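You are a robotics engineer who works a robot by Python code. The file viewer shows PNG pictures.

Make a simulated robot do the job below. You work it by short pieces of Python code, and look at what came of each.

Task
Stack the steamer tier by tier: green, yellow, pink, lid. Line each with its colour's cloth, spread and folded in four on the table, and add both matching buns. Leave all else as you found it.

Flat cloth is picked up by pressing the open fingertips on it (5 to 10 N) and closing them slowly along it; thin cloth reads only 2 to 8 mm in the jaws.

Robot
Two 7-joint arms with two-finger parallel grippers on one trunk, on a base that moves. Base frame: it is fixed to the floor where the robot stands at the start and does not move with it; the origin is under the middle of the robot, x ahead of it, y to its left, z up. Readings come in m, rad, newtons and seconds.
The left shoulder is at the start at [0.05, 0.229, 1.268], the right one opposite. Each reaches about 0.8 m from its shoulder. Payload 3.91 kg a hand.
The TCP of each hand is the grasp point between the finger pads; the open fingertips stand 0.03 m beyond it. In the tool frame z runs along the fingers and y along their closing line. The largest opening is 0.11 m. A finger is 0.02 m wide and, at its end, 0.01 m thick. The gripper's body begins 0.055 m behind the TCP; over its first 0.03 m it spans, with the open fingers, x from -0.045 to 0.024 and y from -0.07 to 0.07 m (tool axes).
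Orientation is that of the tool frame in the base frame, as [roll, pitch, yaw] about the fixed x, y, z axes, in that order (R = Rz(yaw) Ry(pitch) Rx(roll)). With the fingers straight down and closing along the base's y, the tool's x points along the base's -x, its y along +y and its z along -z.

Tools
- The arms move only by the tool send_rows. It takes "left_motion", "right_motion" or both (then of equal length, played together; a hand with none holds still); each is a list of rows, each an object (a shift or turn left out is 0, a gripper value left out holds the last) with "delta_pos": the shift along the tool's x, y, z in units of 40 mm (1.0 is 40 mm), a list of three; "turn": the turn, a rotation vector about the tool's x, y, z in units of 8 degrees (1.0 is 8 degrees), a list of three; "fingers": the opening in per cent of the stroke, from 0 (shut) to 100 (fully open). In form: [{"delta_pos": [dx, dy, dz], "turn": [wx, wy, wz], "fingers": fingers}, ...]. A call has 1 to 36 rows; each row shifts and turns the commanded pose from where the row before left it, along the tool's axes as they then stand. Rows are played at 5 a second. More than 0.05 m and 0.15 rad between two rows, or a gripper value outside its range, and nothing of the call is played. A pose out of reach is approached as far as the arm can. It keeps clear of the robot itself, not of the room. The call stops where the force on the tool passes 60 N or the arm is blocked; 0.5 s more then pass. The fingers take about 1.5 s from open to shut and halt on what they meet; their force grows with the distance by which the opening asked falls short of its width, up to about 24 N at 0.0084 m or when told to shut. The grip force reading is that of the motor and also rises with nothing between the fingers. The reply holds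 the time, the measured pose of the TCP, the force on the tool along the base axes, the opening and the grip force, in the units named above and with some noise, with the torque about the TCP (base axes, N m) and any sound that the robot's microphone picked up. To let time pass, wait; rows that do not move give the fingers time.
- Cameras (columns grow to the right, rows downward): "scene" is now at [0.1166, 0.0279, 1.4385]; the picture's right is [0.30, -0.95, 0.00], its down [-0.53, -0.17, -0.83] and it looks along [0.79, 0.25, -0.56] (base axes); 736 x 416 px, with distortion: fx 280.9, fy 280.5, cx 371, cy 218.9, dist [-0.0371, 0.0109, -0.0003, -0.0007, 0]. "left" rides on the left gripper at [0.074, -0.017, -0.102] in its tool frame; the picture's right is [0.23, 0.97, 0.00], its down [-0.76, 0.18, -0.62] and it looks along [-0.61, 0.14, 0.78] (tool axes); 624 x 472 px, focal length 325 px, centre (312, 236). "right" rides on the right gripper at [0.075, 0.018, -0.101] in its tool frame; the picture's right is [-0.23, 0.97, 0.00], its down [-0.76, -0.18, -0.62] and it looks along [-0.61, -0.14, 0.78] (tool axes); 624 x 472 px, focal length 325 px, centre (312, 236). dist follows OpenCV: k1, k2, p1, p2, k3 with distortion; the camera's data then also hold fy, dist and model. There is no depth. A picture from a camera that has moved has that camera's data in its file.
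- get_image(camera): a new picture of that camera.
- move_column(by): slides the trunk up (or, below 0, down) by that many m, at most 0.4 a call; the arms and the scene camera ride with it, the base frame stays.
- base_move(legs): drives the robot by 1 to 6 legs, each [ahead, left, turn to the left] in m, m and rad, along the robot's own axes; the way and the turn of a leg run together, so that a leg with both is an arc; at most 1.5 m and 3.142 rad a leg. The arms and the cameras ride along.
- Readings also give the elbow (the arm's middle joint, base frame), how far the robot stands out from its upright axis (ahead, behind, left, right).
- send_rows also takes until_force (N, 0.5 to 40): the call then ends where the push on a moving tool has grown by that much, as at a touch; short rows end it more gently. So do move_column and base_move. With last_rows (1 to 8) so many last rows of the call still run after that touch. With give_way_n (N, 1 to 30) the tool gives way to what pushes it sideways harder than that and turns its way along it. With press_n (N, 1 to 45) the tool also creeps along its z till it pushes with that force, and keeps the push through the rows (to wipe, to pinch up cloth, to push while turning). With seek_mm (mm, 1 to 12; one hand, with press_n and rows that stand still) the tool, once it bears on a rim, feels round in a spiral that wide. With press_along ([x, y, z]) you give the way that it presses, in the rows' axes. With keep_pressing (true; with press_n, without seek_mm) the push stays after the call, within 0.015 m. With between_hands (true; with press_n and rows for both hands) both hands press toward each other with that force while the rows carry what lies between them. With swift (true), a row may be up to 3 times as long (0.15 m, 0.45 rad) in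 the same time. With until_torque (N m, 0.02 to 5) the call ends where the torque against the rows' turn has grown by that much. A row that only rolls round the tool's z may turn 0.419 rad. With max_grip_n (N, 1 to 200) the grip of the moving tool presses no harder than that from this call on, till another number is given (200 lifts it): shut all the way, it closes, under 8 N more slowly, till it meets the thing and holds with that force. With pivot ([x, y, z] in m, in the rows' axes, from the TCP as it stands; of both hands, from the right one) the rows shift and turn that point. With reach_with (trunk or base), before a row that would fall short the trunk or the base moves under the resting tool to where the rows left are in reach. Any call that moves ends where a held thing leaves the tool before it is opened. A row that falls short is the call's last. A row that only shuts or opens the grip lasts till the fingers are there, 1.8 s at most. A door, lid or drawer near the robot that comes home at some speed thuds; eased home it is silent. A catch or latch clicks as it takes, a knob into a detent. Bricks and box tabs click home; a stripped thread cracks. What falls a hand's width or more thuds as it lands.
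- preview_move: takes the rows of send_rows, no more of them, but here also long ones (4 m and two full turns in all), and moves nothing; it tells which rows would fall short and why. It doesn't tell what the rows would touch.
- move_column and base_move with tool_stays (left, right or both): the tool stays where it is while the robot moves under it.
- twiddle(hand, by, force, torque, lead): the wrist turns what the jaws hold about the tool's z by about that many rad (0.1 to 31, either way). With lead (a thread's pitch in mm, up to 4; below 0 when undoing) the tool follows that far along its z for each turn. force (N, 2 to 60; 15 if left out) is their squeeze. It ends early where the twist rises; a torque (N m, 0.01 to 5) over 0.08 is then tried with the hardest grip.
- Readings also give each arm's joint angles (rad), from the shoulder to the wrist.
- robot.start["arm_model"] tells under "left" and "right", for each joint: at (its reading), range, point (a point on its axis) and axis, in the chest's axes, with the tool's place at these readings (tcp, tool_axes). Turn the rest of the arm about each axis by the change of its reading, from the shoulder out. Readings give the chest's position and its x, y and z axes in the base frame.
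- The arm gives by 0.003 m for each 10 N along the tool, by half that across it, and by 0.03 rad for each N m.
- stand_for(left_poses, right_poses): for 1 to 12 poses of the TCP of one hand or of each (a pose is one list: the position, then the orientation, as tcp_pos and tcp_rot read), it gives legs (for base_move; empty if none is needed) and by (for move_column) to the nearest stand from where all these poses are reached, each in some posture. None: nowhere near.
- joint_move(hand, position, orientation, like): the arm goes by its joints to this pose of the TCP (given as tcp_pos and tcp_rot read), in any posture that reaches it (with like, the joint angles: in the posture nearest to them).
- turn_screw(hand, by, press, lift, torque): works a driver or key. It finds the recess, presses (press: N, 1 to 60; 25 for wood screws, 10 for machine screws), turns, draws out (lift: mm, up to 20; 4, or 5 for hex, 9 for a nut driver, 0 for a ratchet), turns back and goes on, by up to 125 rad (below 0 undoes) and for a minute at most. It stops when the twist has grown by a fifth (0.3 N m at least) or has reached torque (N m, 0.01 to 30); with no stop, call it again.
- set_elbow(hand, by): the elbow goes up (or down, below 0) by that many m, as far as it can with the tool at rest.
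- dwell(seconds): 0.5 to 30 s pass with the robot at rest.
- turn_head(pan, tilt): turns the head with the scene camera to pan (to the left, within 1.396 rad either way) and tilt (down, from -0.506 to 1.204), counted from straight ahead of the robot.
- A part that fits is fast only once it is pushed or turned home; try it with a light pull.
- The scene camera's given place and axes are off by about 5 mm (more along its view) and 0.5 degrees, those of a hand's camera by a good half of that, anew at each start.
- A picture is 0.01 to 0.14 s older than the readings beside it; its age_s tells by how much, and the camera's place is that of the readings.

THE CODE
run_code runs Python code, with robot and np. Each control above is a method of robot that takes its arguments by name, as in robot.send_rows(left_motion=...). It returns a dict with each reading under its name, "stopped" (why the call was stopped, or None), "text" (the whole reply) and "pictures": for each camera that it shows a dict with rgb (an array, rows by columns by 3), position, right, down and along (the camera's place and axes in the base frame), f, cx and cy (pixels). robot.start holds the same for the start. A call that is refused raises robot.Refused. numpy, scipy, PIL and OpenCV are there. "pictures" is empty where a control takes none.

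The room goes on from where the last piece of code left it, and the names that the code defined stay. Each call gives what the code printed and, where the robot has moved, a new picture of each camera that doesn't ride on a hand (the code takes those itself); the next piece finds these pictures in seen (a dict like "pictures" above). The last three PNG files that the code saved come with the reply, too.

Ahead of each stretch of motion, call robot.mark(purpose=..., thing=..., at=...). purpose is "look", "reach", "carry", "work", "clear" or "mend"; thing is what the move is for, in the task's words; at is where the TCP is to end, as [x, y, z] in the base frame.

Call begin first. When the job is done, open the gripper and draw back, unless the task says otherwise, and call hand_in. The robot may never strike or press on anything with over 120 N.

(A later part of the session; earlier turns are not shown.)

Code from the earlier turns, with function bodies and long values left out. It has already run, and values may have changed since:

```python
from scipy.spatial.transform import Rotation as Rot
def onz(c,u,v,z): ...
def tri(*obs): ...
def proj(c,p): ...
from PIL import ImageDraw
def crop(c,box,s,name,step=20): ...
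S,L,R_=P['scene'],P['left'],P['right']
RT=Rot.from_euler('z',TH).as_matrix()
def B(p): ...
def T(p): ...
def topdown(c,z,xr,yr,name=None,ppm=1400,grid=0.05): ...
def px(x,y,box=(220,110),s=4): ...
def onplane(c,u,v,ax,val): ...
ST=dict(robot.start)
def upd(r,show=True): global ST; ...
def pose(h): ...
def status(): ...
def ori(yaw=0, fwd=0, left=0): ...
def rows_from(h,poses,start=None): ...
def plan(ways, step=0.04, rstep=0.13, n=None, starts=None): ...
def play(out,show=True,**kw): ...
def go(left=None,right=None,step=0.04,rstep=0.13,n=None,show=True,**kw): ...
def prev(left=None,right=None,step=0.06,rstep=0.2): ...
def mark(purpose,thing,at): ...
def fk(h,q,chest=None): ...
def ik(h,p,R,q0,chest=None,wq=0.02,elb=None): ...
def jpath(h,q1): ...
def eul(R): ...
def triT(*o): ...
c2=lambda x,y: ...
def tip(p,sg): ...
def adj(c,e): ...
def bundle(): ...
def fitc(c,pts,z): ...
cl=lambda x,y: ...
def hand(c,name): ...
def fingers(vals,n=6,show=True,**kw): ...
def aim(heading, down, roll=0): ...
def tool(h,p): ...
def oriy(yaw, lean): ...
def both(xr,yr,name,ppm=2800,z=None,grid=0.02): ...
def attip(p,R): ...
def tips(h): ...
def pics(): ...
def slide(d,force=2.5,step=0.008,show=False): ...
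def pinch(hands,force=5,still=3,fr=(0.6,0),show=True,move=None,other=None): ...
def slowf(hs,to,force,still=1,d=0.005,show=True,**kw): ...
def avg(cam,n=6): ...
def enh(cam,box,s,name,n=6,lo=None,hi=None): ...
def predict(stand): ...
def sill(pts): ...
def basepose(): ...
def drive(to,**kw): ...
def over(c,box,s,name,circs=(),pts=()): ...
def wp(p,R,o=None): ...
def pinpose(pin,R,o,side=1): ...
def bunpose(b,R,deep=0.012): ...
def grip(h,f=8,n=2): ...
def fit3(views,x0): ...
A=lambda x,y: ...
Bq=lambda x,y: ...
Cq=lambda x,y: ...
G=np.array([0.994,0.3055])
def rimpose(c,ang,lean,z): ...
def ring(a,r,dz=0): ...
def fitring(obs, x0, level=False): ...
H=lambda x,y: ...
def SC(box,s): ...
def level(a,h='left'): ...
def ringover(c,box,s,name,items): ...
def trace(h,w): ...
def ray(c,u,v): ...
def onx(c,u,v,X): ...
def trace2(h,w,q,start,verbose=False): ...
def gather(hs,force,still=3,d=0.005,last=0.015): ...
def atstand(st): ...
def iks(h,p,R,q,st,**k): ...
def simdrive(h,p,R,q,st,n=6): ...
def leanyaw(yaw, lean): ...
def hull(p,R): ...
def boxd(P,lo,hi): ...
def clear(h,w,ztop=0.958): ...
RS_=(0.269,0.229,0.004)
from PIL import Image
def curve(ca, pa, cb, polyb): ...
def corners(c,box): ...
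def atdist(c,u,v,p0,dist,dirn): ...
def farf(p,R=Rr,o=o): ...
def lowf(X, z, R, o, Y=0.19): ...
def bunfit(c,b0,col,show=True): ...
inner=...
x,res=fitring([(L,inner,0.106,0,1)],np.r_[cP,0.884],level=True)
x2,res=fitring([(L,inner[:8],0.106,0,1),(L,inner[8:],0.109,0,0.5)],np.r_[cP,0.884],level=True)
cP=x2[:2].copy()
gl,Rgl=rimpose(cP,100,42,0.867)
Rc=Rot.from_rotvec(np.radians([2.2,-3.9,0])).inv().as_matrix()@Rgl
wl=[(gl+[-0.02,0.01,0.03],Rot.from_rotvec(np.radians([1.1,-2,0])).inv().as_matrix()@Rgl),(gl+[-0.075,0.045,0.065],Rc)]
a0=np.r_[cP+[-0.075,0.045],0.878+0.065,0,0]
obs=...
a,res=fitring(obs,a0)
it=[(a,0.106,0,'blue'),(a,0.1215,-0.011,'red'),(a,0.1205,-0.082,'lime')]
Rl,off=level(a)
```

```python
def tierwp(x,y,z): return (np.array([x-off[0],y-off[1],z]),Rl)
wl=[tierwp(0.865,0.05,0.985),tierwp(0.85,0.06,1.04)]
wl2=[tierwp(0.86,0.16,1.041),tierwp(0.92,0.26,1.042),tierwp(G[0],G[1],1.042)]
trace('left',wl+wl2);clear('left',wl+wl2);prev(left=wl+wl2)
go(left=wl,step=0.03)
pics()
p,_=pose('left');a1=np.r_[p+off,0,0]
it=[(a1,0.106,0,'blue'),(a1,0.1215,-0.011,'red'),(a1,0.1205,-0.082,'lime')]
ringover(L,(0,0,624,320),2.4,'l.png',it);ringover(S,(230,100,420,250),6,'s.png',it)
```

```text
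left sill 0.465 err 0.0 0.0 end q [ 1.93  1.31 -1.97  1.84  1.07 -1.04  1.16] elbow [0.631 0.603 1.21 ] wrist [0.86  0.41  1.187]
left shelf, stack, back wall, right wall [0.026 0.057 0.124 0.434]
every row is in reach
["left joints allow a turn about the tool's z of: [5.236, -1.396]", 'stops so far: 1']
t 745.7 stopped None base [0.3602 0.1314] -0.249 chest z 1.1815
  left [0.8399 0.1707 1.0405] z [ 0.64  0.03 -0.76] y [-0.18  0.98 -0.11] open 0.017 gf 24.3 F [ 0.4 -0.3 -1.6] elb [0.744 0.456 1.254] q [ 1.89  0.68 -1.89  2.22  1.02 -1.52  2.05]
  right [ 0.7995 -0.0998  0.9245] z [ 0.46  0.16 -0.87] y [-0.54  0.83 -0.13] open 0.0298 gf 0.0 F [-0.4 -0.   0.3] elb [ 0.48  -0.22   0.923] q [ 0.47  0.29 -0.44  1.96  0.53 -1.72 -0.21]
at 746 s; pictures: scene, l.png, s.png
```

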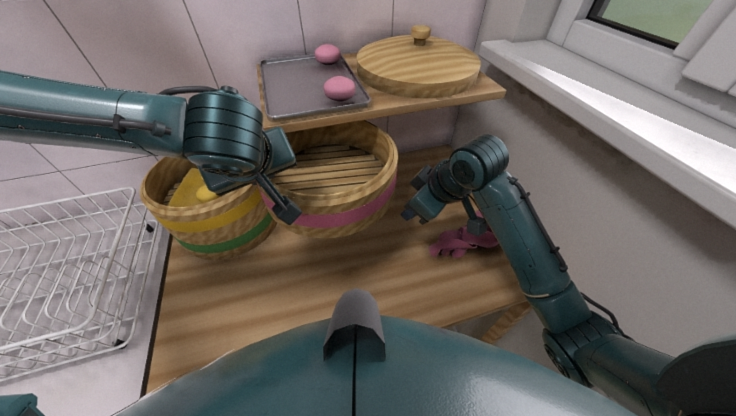

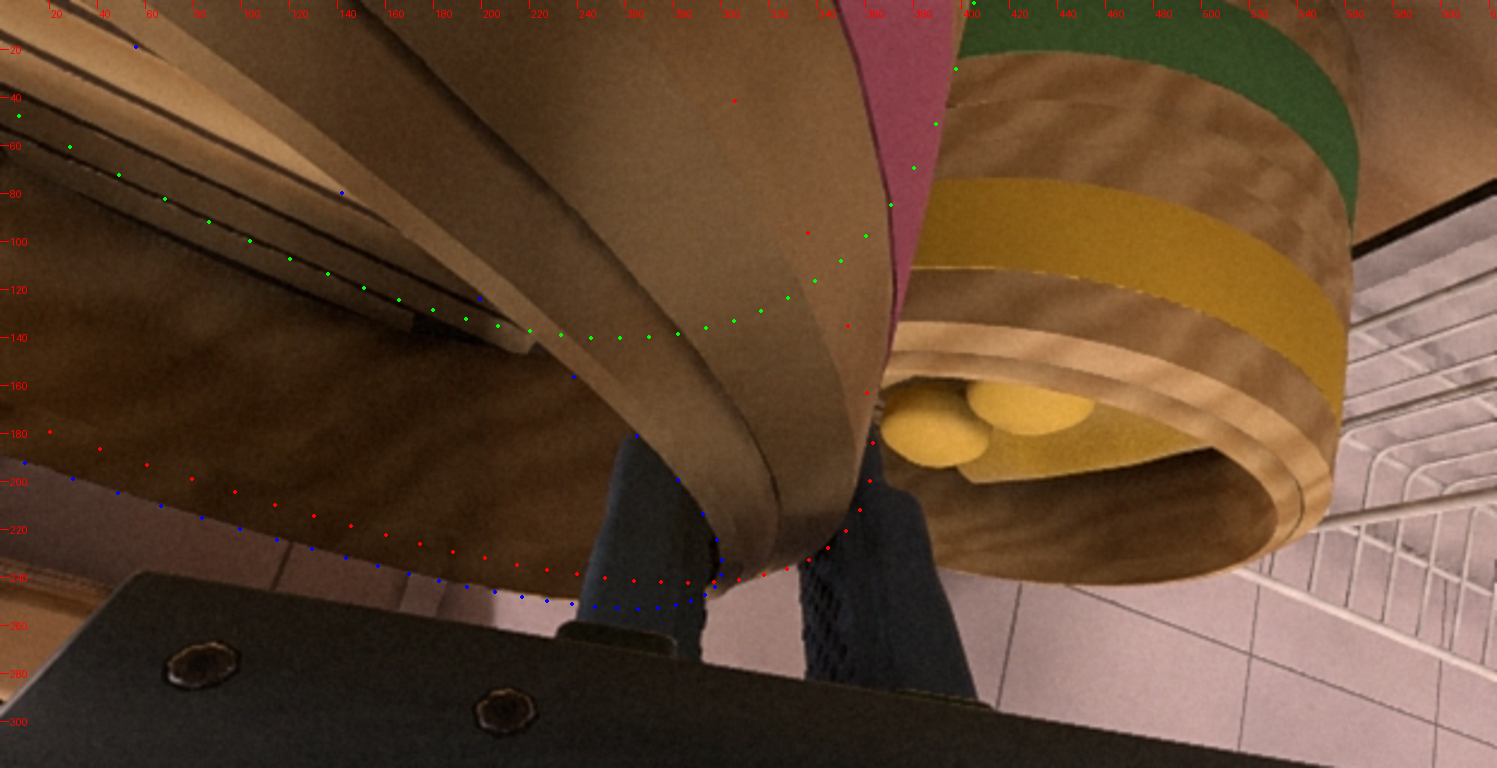

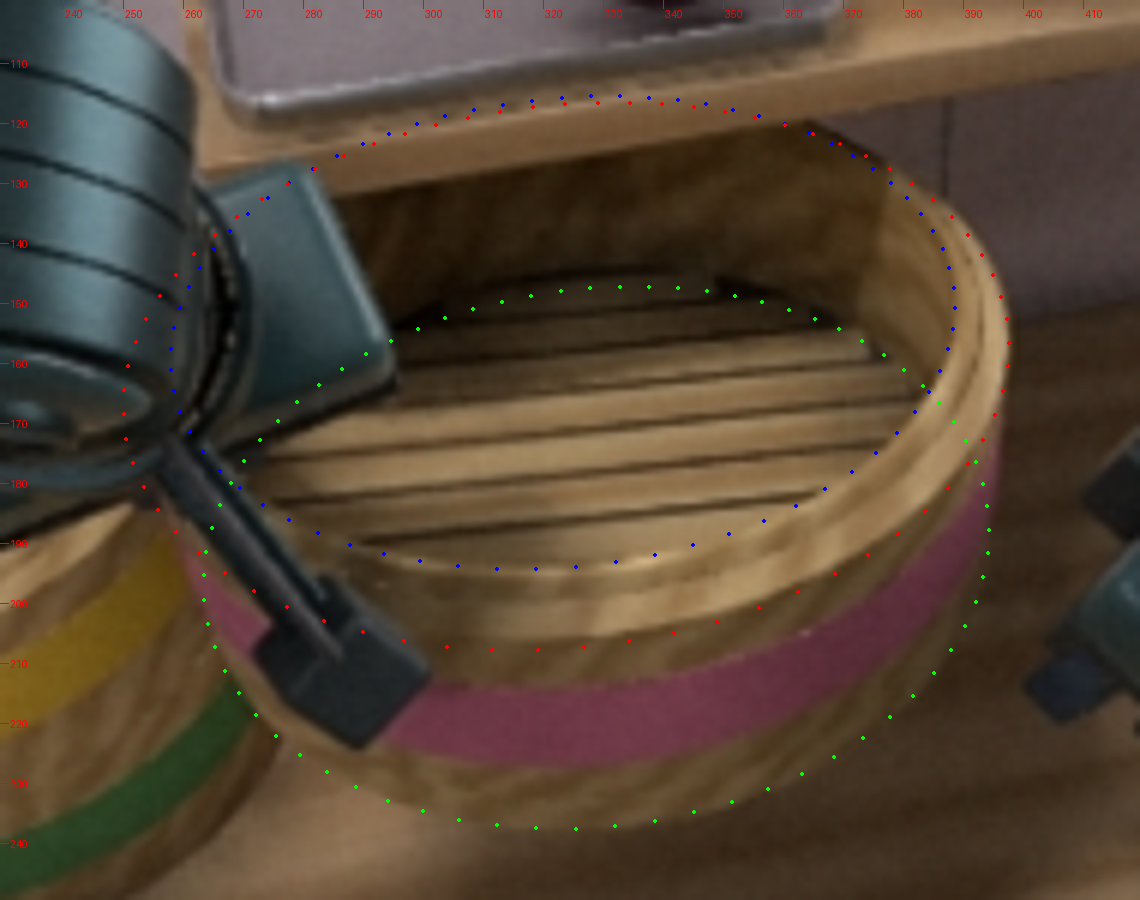

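```python
xs,res=fitring([(L,[(375,157),(410,156),(450,165),(490,181),(520,200),(531,218)],0.105,-0.002,1),(L,[(400,238),(440,243),(480,243),(515,236)],0.109,0,0.7)],np.r_[G[:2],0.955],level=True);print(xs,res)
r=go(left=wl2,step=0.025,until_force=5)
pics()
p,_=pose('left');a1=np.r_[p+off,0,0]
it=[(a1,0.106,0,'blue'),(a1,0.1215,-0.011,'red'),(a1,0.1205,-0.082,'lime'),(np.r_[G[:2],0.955,0,0],0.1215,-0.011,'cyan')]
ringover(L,(0,0,624,320),2.4,'l.png',it);ringover(S,(100,80,300,270),5.5,'s.png',it)
```

```text
[0.9984 0.3156 0.9518] [ 0.5  2.  -0.  -2.5 -2.4  2.6 -1.2 -1.3 -0.9 -0.2]
["left joints allow a turn about the tool's z of: [4.189, -1.745]", 'stops so far: 1']
t 758.3 stopped None base [0.3602 0.1314] -0.249 chest z 1.1832
  left [0.9847 0.4151 1.041 ] z [ 0.65  0.02 -0.76] y [-0.16  0.98 -0.11] open 0.017 gf 23.6 F [ 0.7  0.  -1.3] elb [0.63  0.603 1.208] q [ 1.9   1.31 -1.95  1.84  1.06 -1.03  1.15]
  right [ 0.7996 -0.0997  0.9244] z [ 0.46  0.16 -0.88] y [-0.54  0.83 -0.13] open 0.0298 gf 0.0 F [-0.5  0.2  0.4] elb [ 0.479 -0.219  0.924] q [ 0.46  0.29 -0.44  1.96  0.53 -1.71 -0.22]
at 758 s; pictures: scene, l.png, s.png
```

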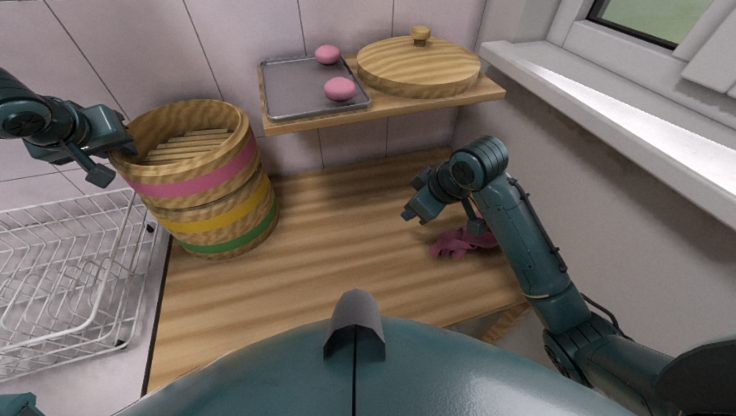

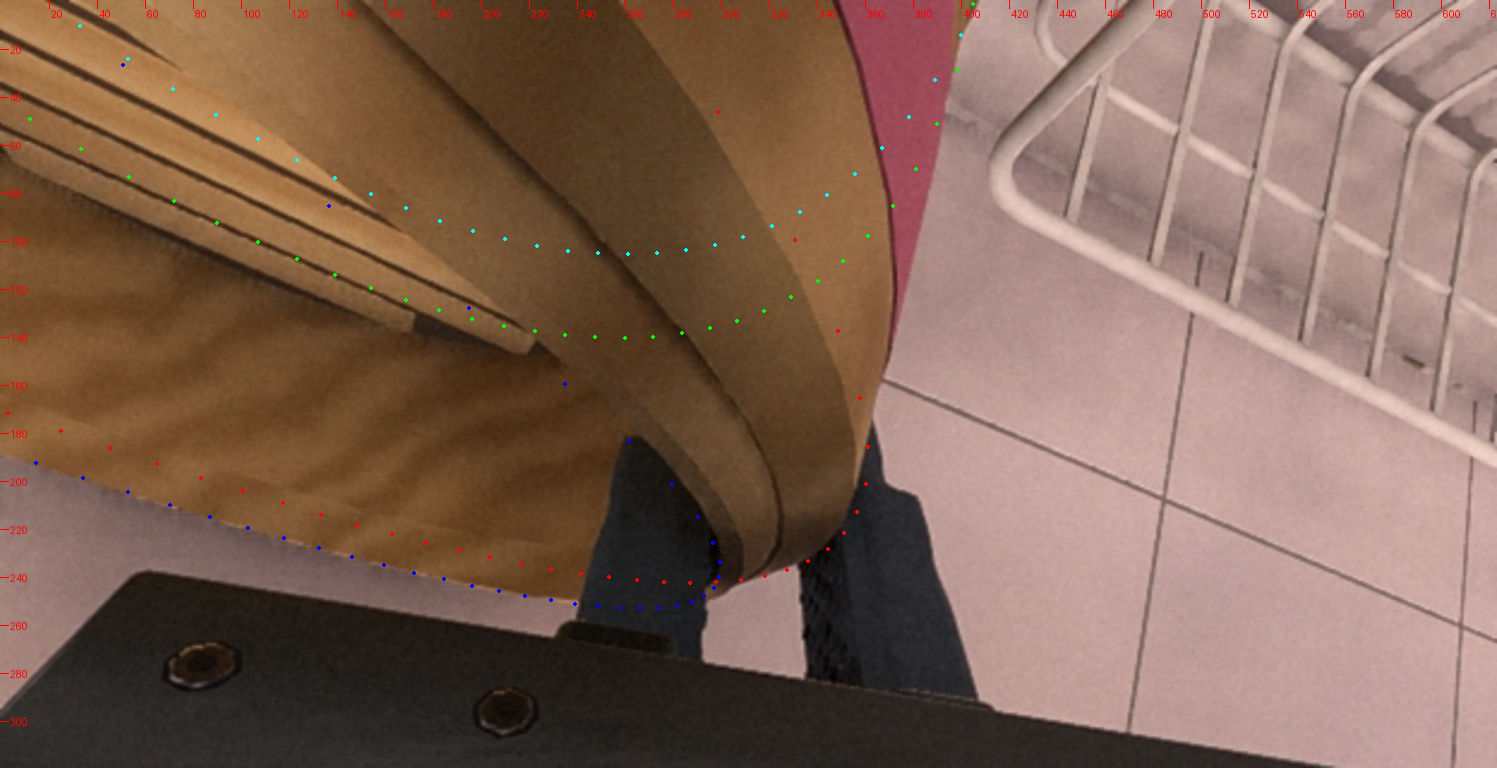

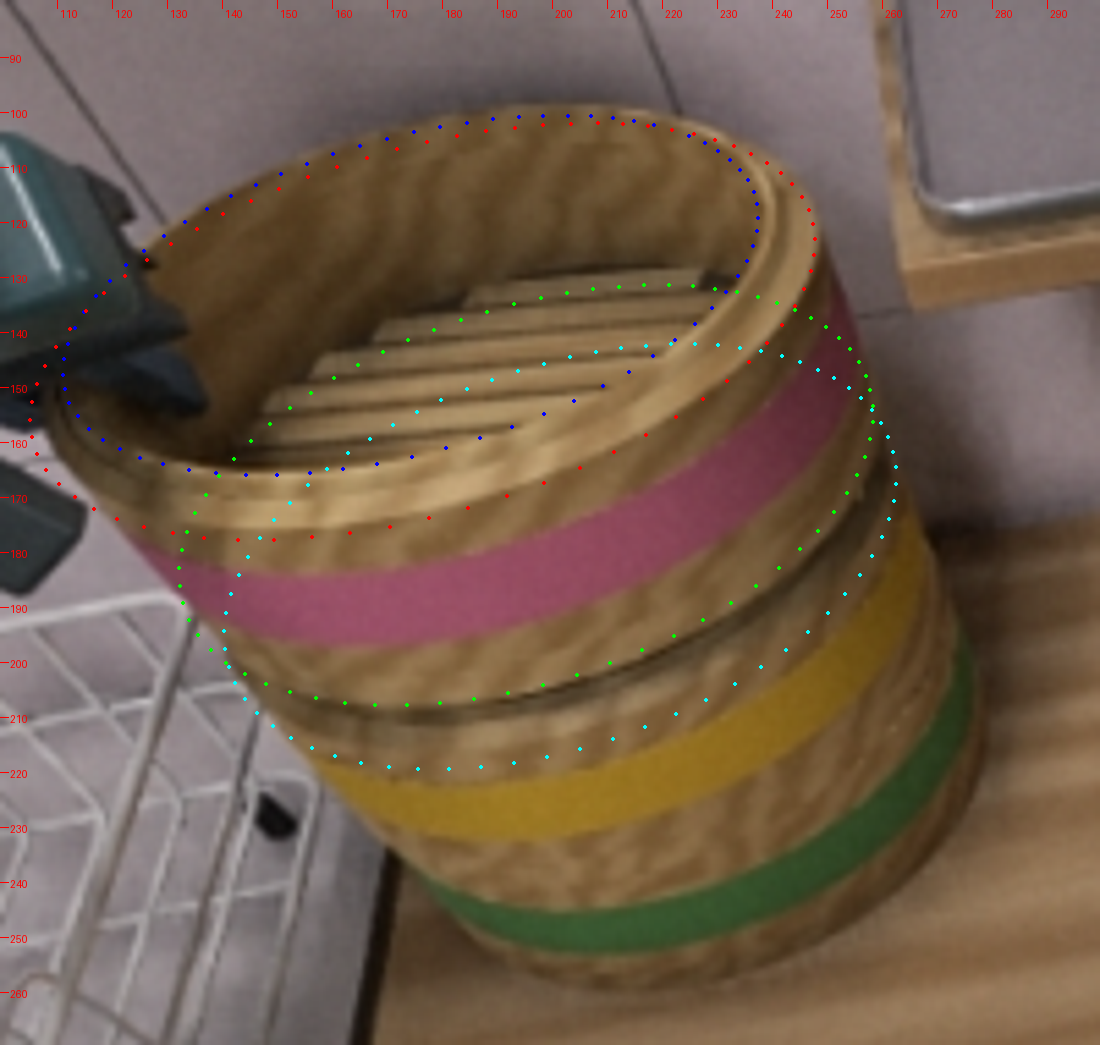

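```python
r=go(left=[tierwp(G[0]+0.0005,G[1]+0.001,1.008)],step=0.005,until_force=4)
pics()
p,_=pose('left');a1=np.r_[p+off,0,0];print(a1)
crop(S,(100,80,300,270),5.5,'s.png')
```

```text
["left joints allow a turn about the tool's z of: [4.189, -1.745]", 'stops so far: 1', "stopped in row 7 (left hand): the force on the tool changed by as much as was asked; the commanded pose now lies on the row's line, as far along as the tool got"]
t 760.1 stopped stopped in row 7 (left hand): the force on the tool changed by as much as was asked; the commanded pose now lies on the row's line, as far along as the tool got base [0.3601 0.1314] -0.249 chest z 1.1824
  left [0.9836 0.4165 1.0216] z [ 0.64  0.03 -0.76] y [-0.17  0.98 -0.11] open 0.0169 gf 24.7 F [0.9 0.3 0.3] elb [0.632 0.602 1.207] q [ 1.9   1.3  -2.01  1.84  1.04 -0.99  1.18]
  right [ 0.7993 -0.0997  0.9244] z [ 0.46  0.16 -0.88] y [-0.54  0.83 -0.13] open 0.0298 gf 0.0 F [-0.8  0.2  0.2] elb [ 0.479 -0.219  0.923] q [ 0.47  0.29 -0.44  1.96  0.53 -1.71 -0.22]
[0.9944 0.3064 1.0356 0.     0.    ]
at 760 s; pictures: scene, s.png
```

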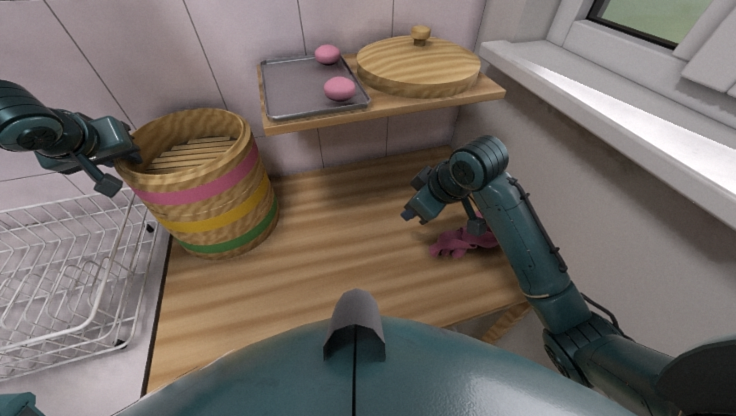

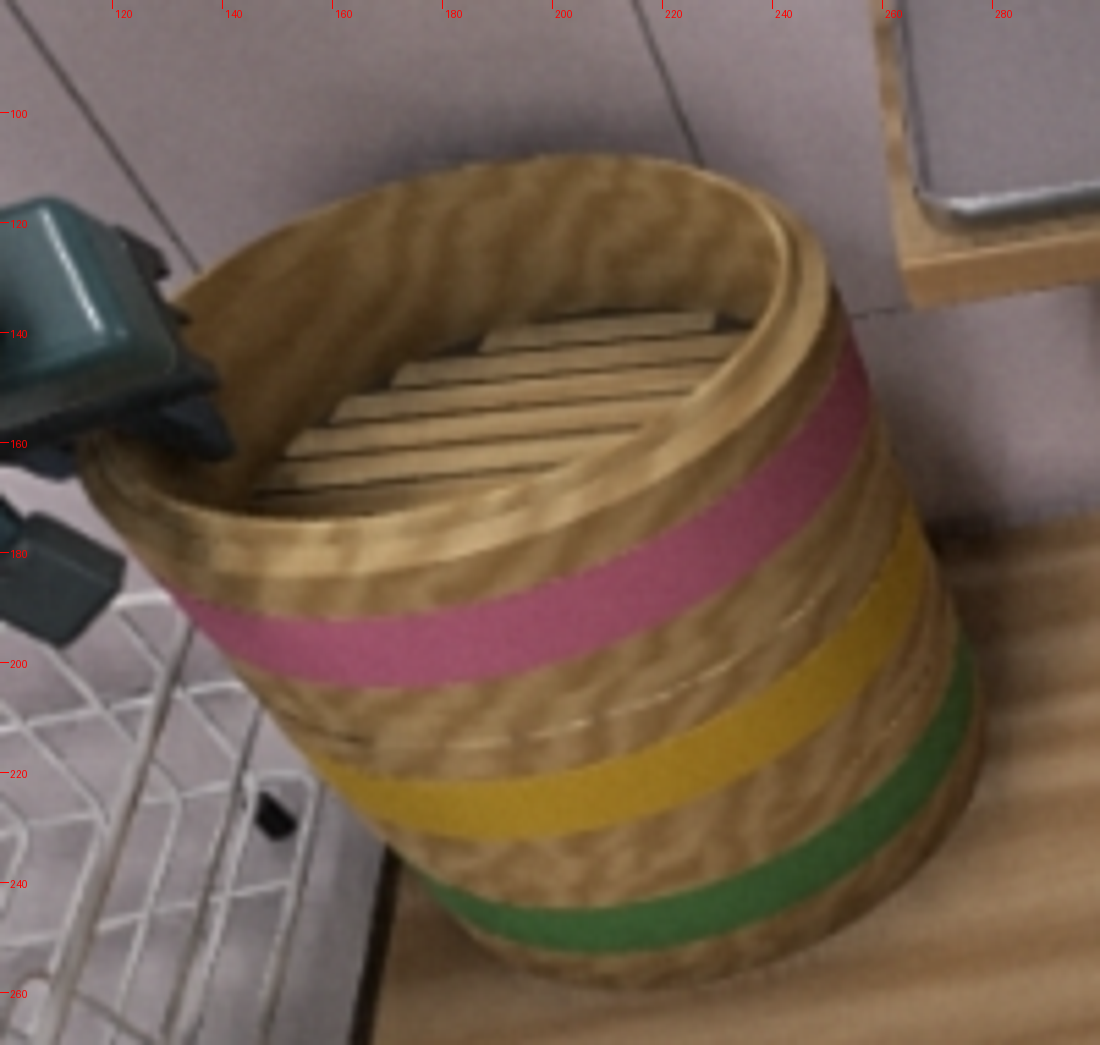

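```python
r=go(left=[tierwp(G[0]+0.0005,G[1]+0.001,1.012)],step=0.003,until_force=5)
mark('clear','pink tier',(0.86,0.36,1.13))
upd(robot.send_rows(left_motion=[{'fingers':0.036/0.11*100}]),False)
p,R=pose('left')
wl=[(p-0.05*R[:,2]+[0,0,0.008],R,0.036),(p-0.085*R[:,2]+[-0.01,0,0.025],R,0.036)]
go(left=wl,step=0.03)
pics()
crop(S,(100,80,300,270),5.5,'s.png');hand(L,'l.png')
```

```text
["left joints allow a turn about the tool's z of: [4.189, -1.745]", 'stops so far: 1', "stopped in row 3 (left hand): the force on the tool changed by as much as was asked; the commanded pose now lies on the row's line, as far along as the tool got"]
t 761.2 stopped stopped in row 3 (left hand): the force on the tool changed by as much as was asked; the commanded pose now lies on the row's line, as far along as the tool got base [0.3601 0.1314] -0.249 chest z 1.1824
  left [0.9832 0.4164 1.0215] z [ 0.64  0.03 -0.77] y [-0.17  0.98 -0.11] open 0.0169 gf 23.6 F [ 0.7 -0.2  0.8] elb [0.632 0.602 1.207] q [ 1.9   1.3  -2.01  1.84  1.04 -1.    1.19]
  right [ 0.7994 -0.0998  0.9244] z [ 0.46  0.16 -0.88] y [-0.54  0.83 -0.13] open 0.0298 gf 0.0 F [-0.8  0.2  0.2] elb [ 0.479 -0.219  0.923] q [ 0.47  0.29 -0.44  1.96  0.53 -1.71 -0.22]
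["left joints allow a turn about the tool's z of: [4.014, -1.745]", 'stops so far: 1']
t 763.8 stopped None base [0.3602 0.1314] -0.249 chest z 1.1824
  left [0.9185 0.4124 1.1118] z [ 0.65  0.03 -0.76] y [-0.17  0.98 -0.1 ] open 0.0359 gf 0.2 F [ 0.5 -0.1  0.8] elb [0.593 0.623 1.206] q [ 2.06  1.44 -1.84  2.08  1.16 -1.31  1.13]
  right [ 0.7994 -0.0998  0.9245] z [ 0.46  0.16 -0.87] y [-0.54  0.83 -0.13] open 0.0298 gf 0.1 F [-0.8  0.1  0.3] elb [ 0.479 -0.219  0.923] q [ 0.47  0.29 -0.44  1.96  0.53 -1.71 -0.22]
at 764 s; pictures: scene, s.png, l.png
```

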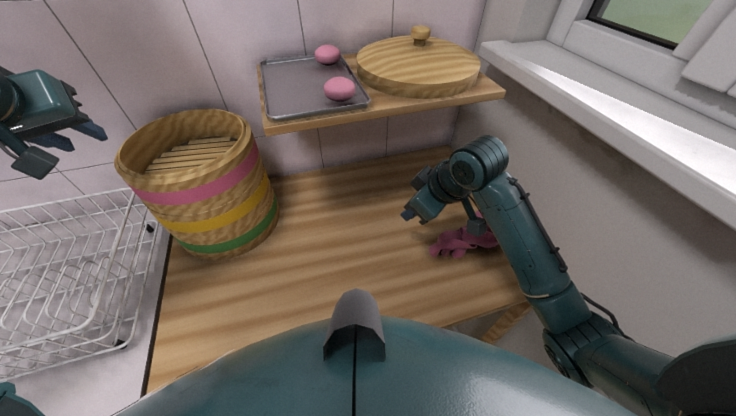

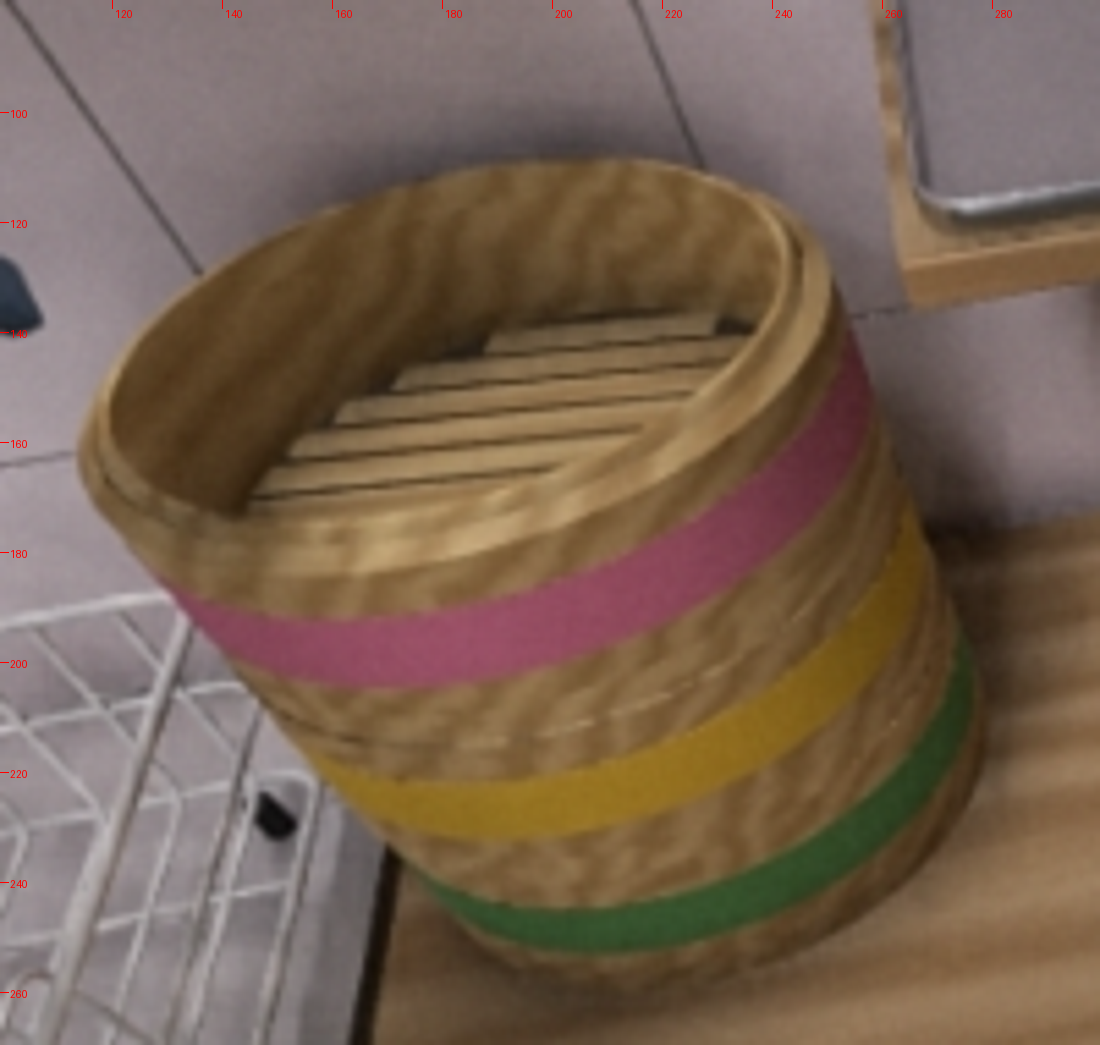

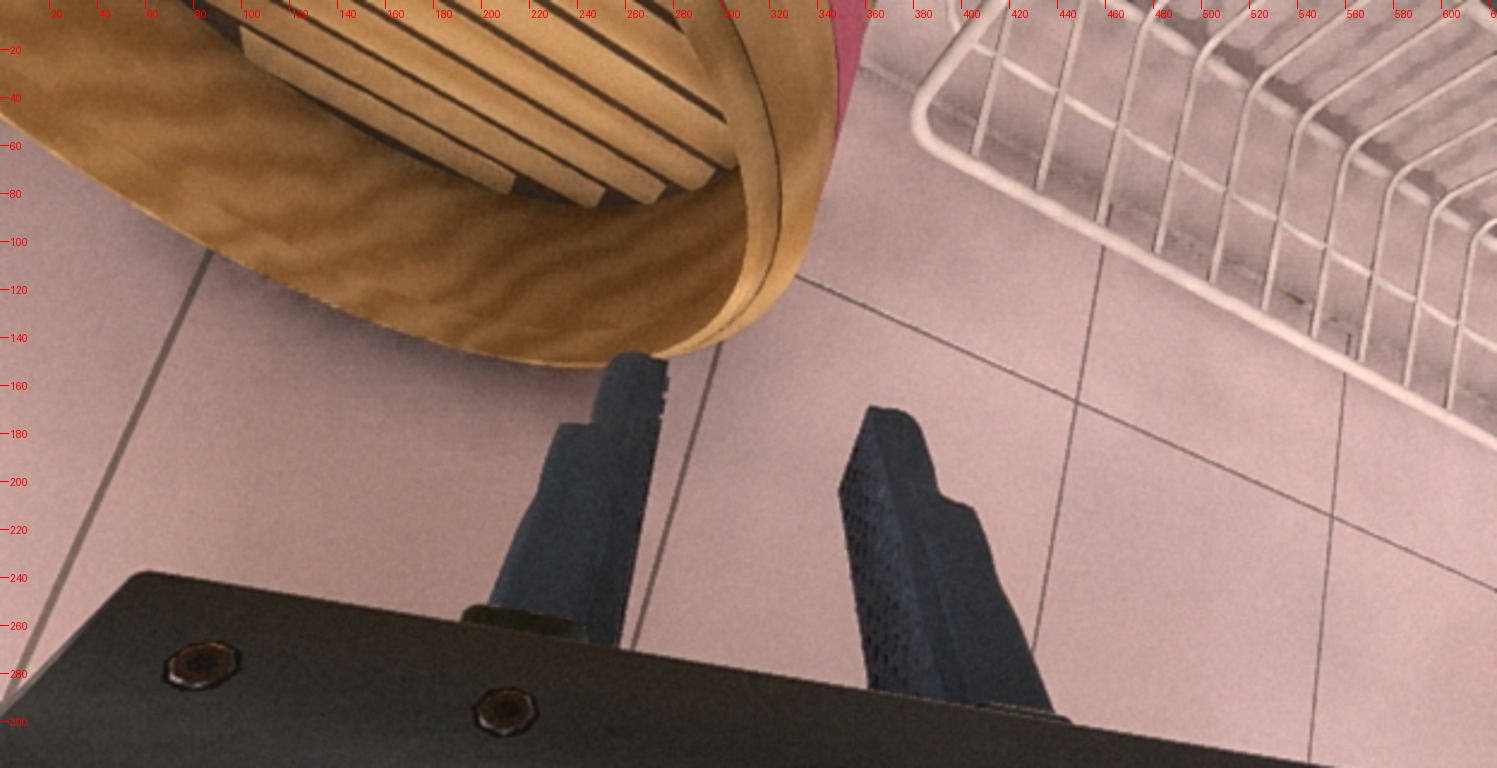

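```python
import cv2
def bands(cam='scene',Gc=G,Rr=0.1215):
    A=avg(cam,8);c={'scene':S,'left':L,'right':R_}[cam]
    cam_=T(c['position']);a0=np.arctan2(cam_[1]-Gc[1],cam_[0]-Gc[0])
    an=a0+np.radians(np.arange(-60,61,1));zs=np.arange(1.08,0.795,-0.0005)
    P=np.stack([Gc[0]+Rr*np.cos(an)[None]+0*zs[:,None],Gc[1]+Rr*np.sin(an)[None]+0*zs[:,None],zs[:,None]+0*an[None]],-1).reshape(-1,3)
    uv=proj(c,P@RT.T).reshape(len(zs),len(an),2).astype(np.float32)
    U=cv2.remap(A.astype(np.float32),uv[...,0],uv[...,1],cv2.INTER_LINEAR)
    im=Image.fromarray(np.clip(U*1.5,0,255).astype(np.uint8)).resize((len(an)*8,len(zs)*2));d=ImageDraw.Draw(im)
    for z in np.arange(0.80,1.08,0.01): y=(1.08-z)/0.0005*2;d.line([(0,y),(12,y)],fill='red');d.text((14,y-5),'%.2f'%z,fill='red')
    im.save('bands.png')
    s=U.sum(2)+1;n=U/s[...,None]
    ms={'green':n[...,1]>n[...,0]+0.03,'yellow':(n[...,2]<0.125)&(n[...,0]>0.45),'pink':n[...,2]>n[...,1]}
    for k,m in ms.items():
        lo,hi={'green':(0.8,0.88),'yellow':(0.885,0.945),'pink':(0.96,1.025)}[k];mm=m&((zs>lo)&(zs<hi))[:,None]
        print(k,[round(float(zs[mm[:,j-5:j+5].mean(1)>0.5].mean()),4) if (mm[:,j-5:j+5].mean(1)>0.5).any() else None for j in (10,35,60,85,110)])
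bands()
```

```text
green [0.8503, 0.8458, 0.844, 0.8423, 0.8403]
yellow [0.9215, 0.9195, 0.9188, 0.9185, 0.9188]
pink [0.9998, 0.9968, 0.9958, 0.995, 0.9935]
at 764 s; pictures: bands.png
```

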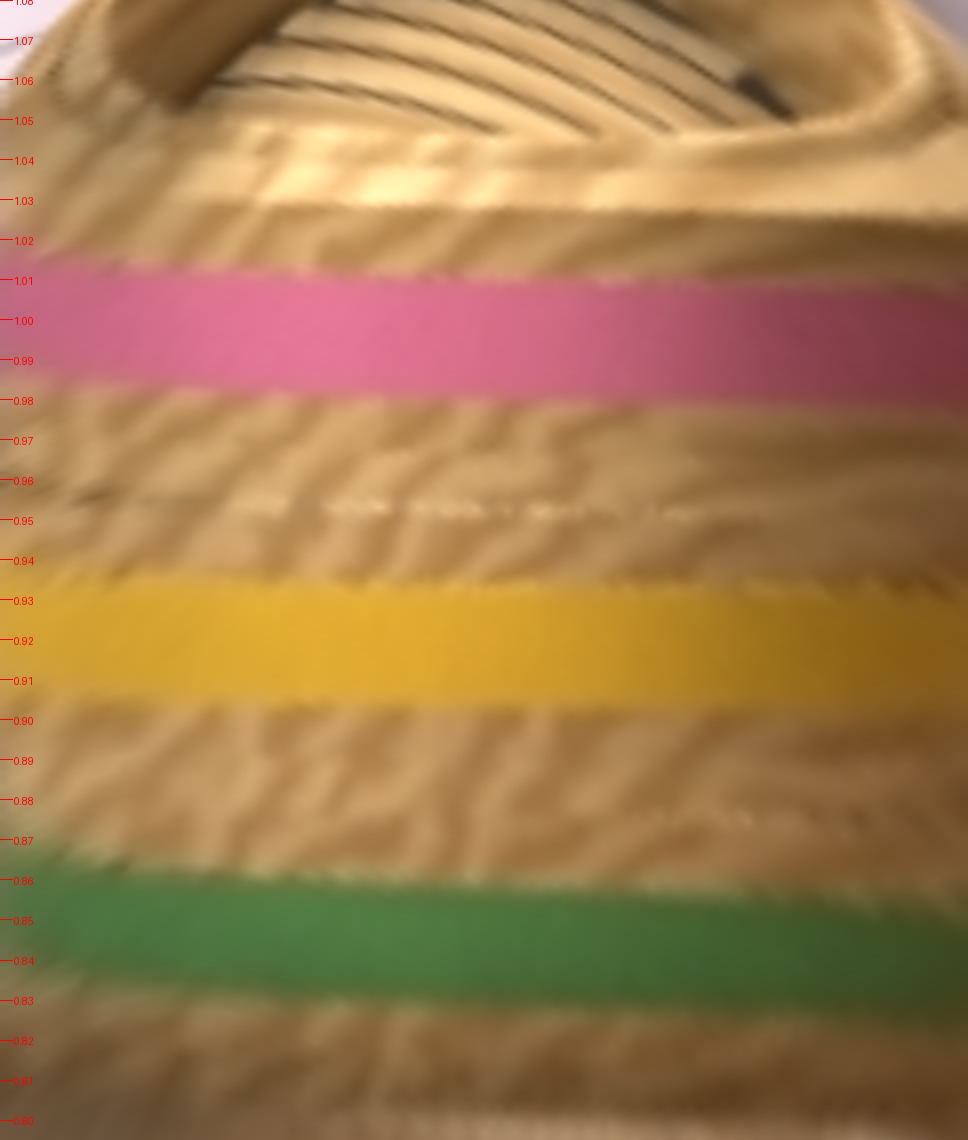

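```python
pics();SF3=S;RF3=R_
enh('scene',(415,195,525,275),10,'s.png',n=10,lo=15,hi=150)
Image.fromarray(R_['rgb']).resize((1248,944),Image.LANCZOS).save('r.png')
```

```text
at 764 s; pictures: s.png, r.png
```

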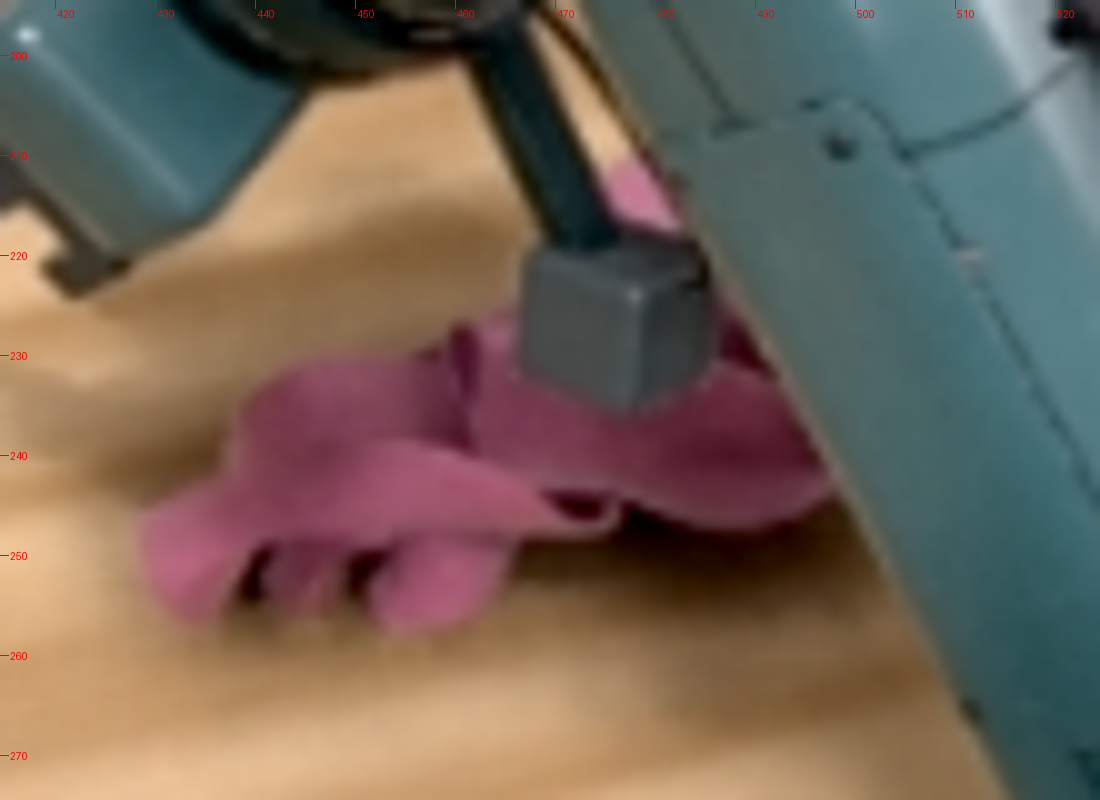

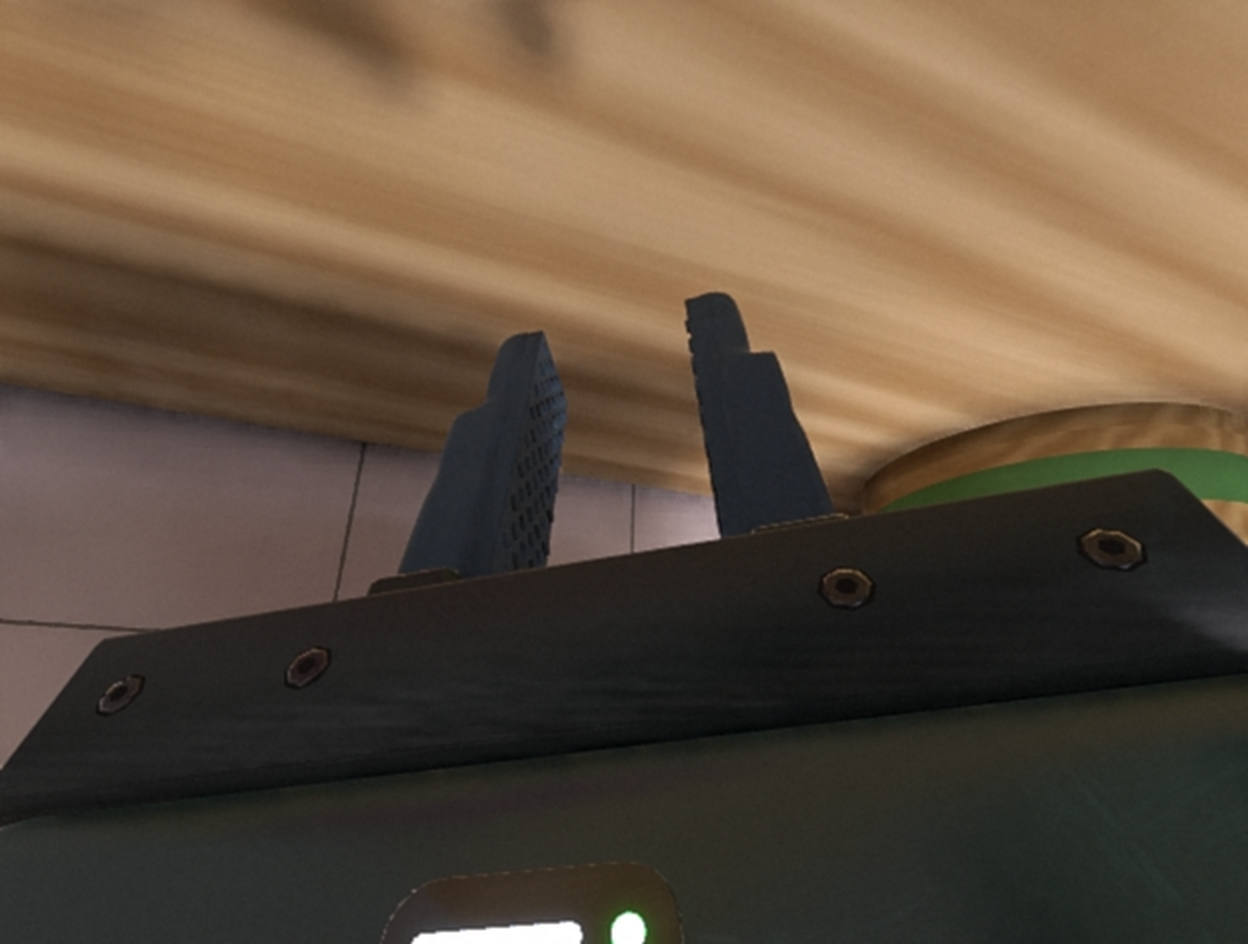

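```python
mark('reach','pink cloth',(0.76,-0.15,0.85))
r=drive(RS_,tool_stays='both')
pics()
enh('scene',(500,195,610,265),10,'s.png',n=10,lo=15,hi=150)
```

```text
t 767.3 stopped None base [0.2694 0.2294] 0.01 chest z 1.1827
  left [0.9166 0.4174 1.1111] z [ 0.64  0.04 -0.76] y [-0.19  0.98 -0.1 ] open 0.0359 gf 0.1 F [0.4 0.  0.8] elb [0.573 0.613 1.263] q [ 1.89  0.57 -1.83  1.44  1.26 -1.11  1.19]
  right [ 0.8007 -0.0959  0.9251] z [ 0.46  0.17 -0.87] y [-0.55  0.83 -0.13] open 0.0298 gf 0.1 F [-0.7 -0.2  0.3] elb [ 0.449 -0.167  0.955] q [ 0.43  0.58 -0.08  1.74  0.74 -1.59 -0.4 ]
[-0.10243284959102489, 0.08577464441200096, 0.253] ['stops so far: 1']
at 767 s; pictures: scene, s.png
```

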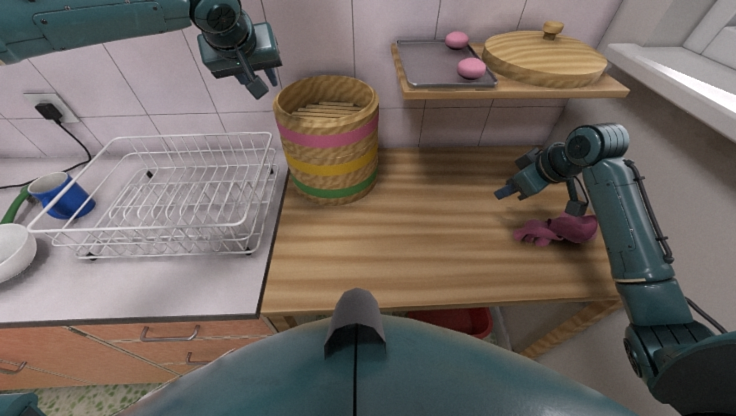

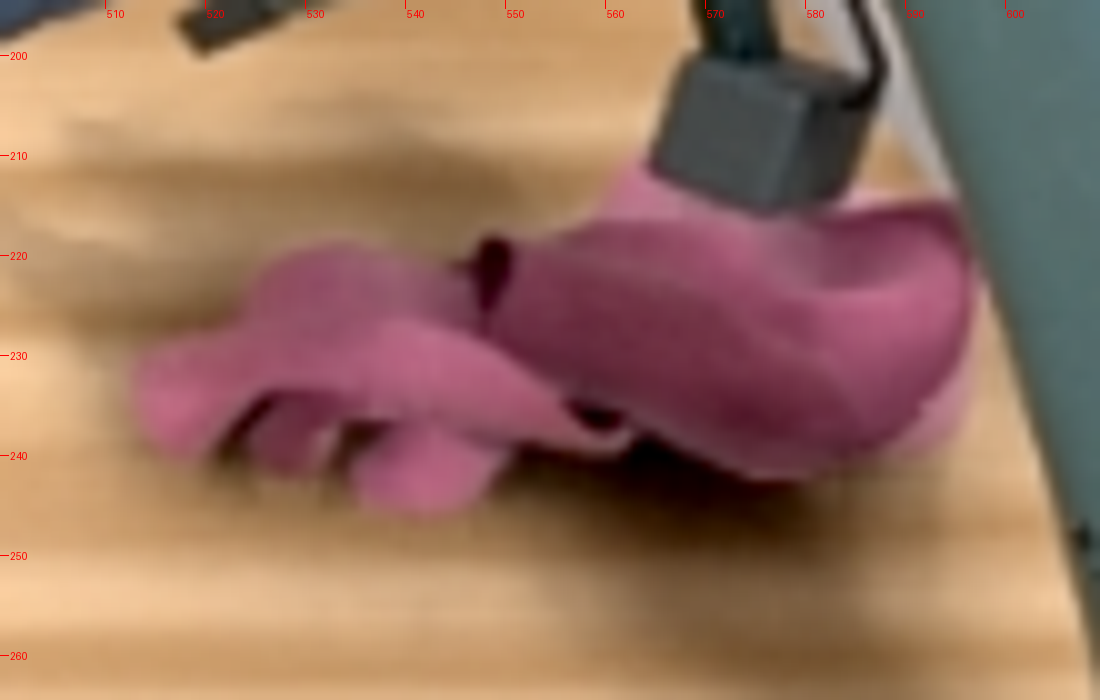

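```python
wr=[wp((0.775,-0.115,0.90),ori(22,14,6),0.03),wp((0.745,-0.135,0.885),ori(10,2,3),0.03)]
wl=[(np.array([0.80,0.35,1.11]),oriy(-35,35),0.03),wp((0.70,0.2,1.0),oriy(-90,35),0.024)]
trace('right',wr);trace('left',wl);clear('left',wl,1.036)
go(left=wl,right=wr)
pics();hand(R_,'r.png');hand(L,'l.png')
```

```text
right sill 0.163 err 0.0 0.0 end q [ 0.54  0.68 -0.18  1.63  0.82 -1.99  0.05] elbow [ 0.465 -0.19   0.984] wrist [ 0.737 -0.147  1.105]
left sill 0.657 err 0.0 0.0 end q [ 1.63  0.55 -1.65  1.82  1.82 -0.94 -0.39] elbow [0.59  0.606 1.197] wrist [0.7   0.326 1.18 ]
left shelf, stack, back wall, right wall [0.136 0.069 0.198 0.577]
["left joints allow a turn about the tool's z of: [2.618, -4.014]", "right joints allow a turn about the tool's z of: [2.967, -3.142]", 'stops so far: 1']
t 770.8 stopped None base [0.2693 0.2295] 0.01 chest z 1.1823
  left [0.6999 0.2178 1.0243] z [ 0.   -0.57 -0.82] y [1. 0. 0.] open 0.0239 gf 0.1 F [-0.5 -0.8  0.3] elb [0.59  0.606 1.199] q [ 1.64  0.55 -1.66  1.82  1.83 -0.93 -0.39]
  right [ 0.7443 -0.137   0.9149] z [ 0.03  0.05 -1.  ] y [-0.18  0.98  0.05] open 0.0298 gf 0.0 F [-0.5  0.2  0.1] elb [ 0.46  -0.22   1.014] q [ 0.59  0.82 -0.36  1.62  1.   -1.87  0.15]
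at 771 s; pictures: scene, r.png, l.png
```

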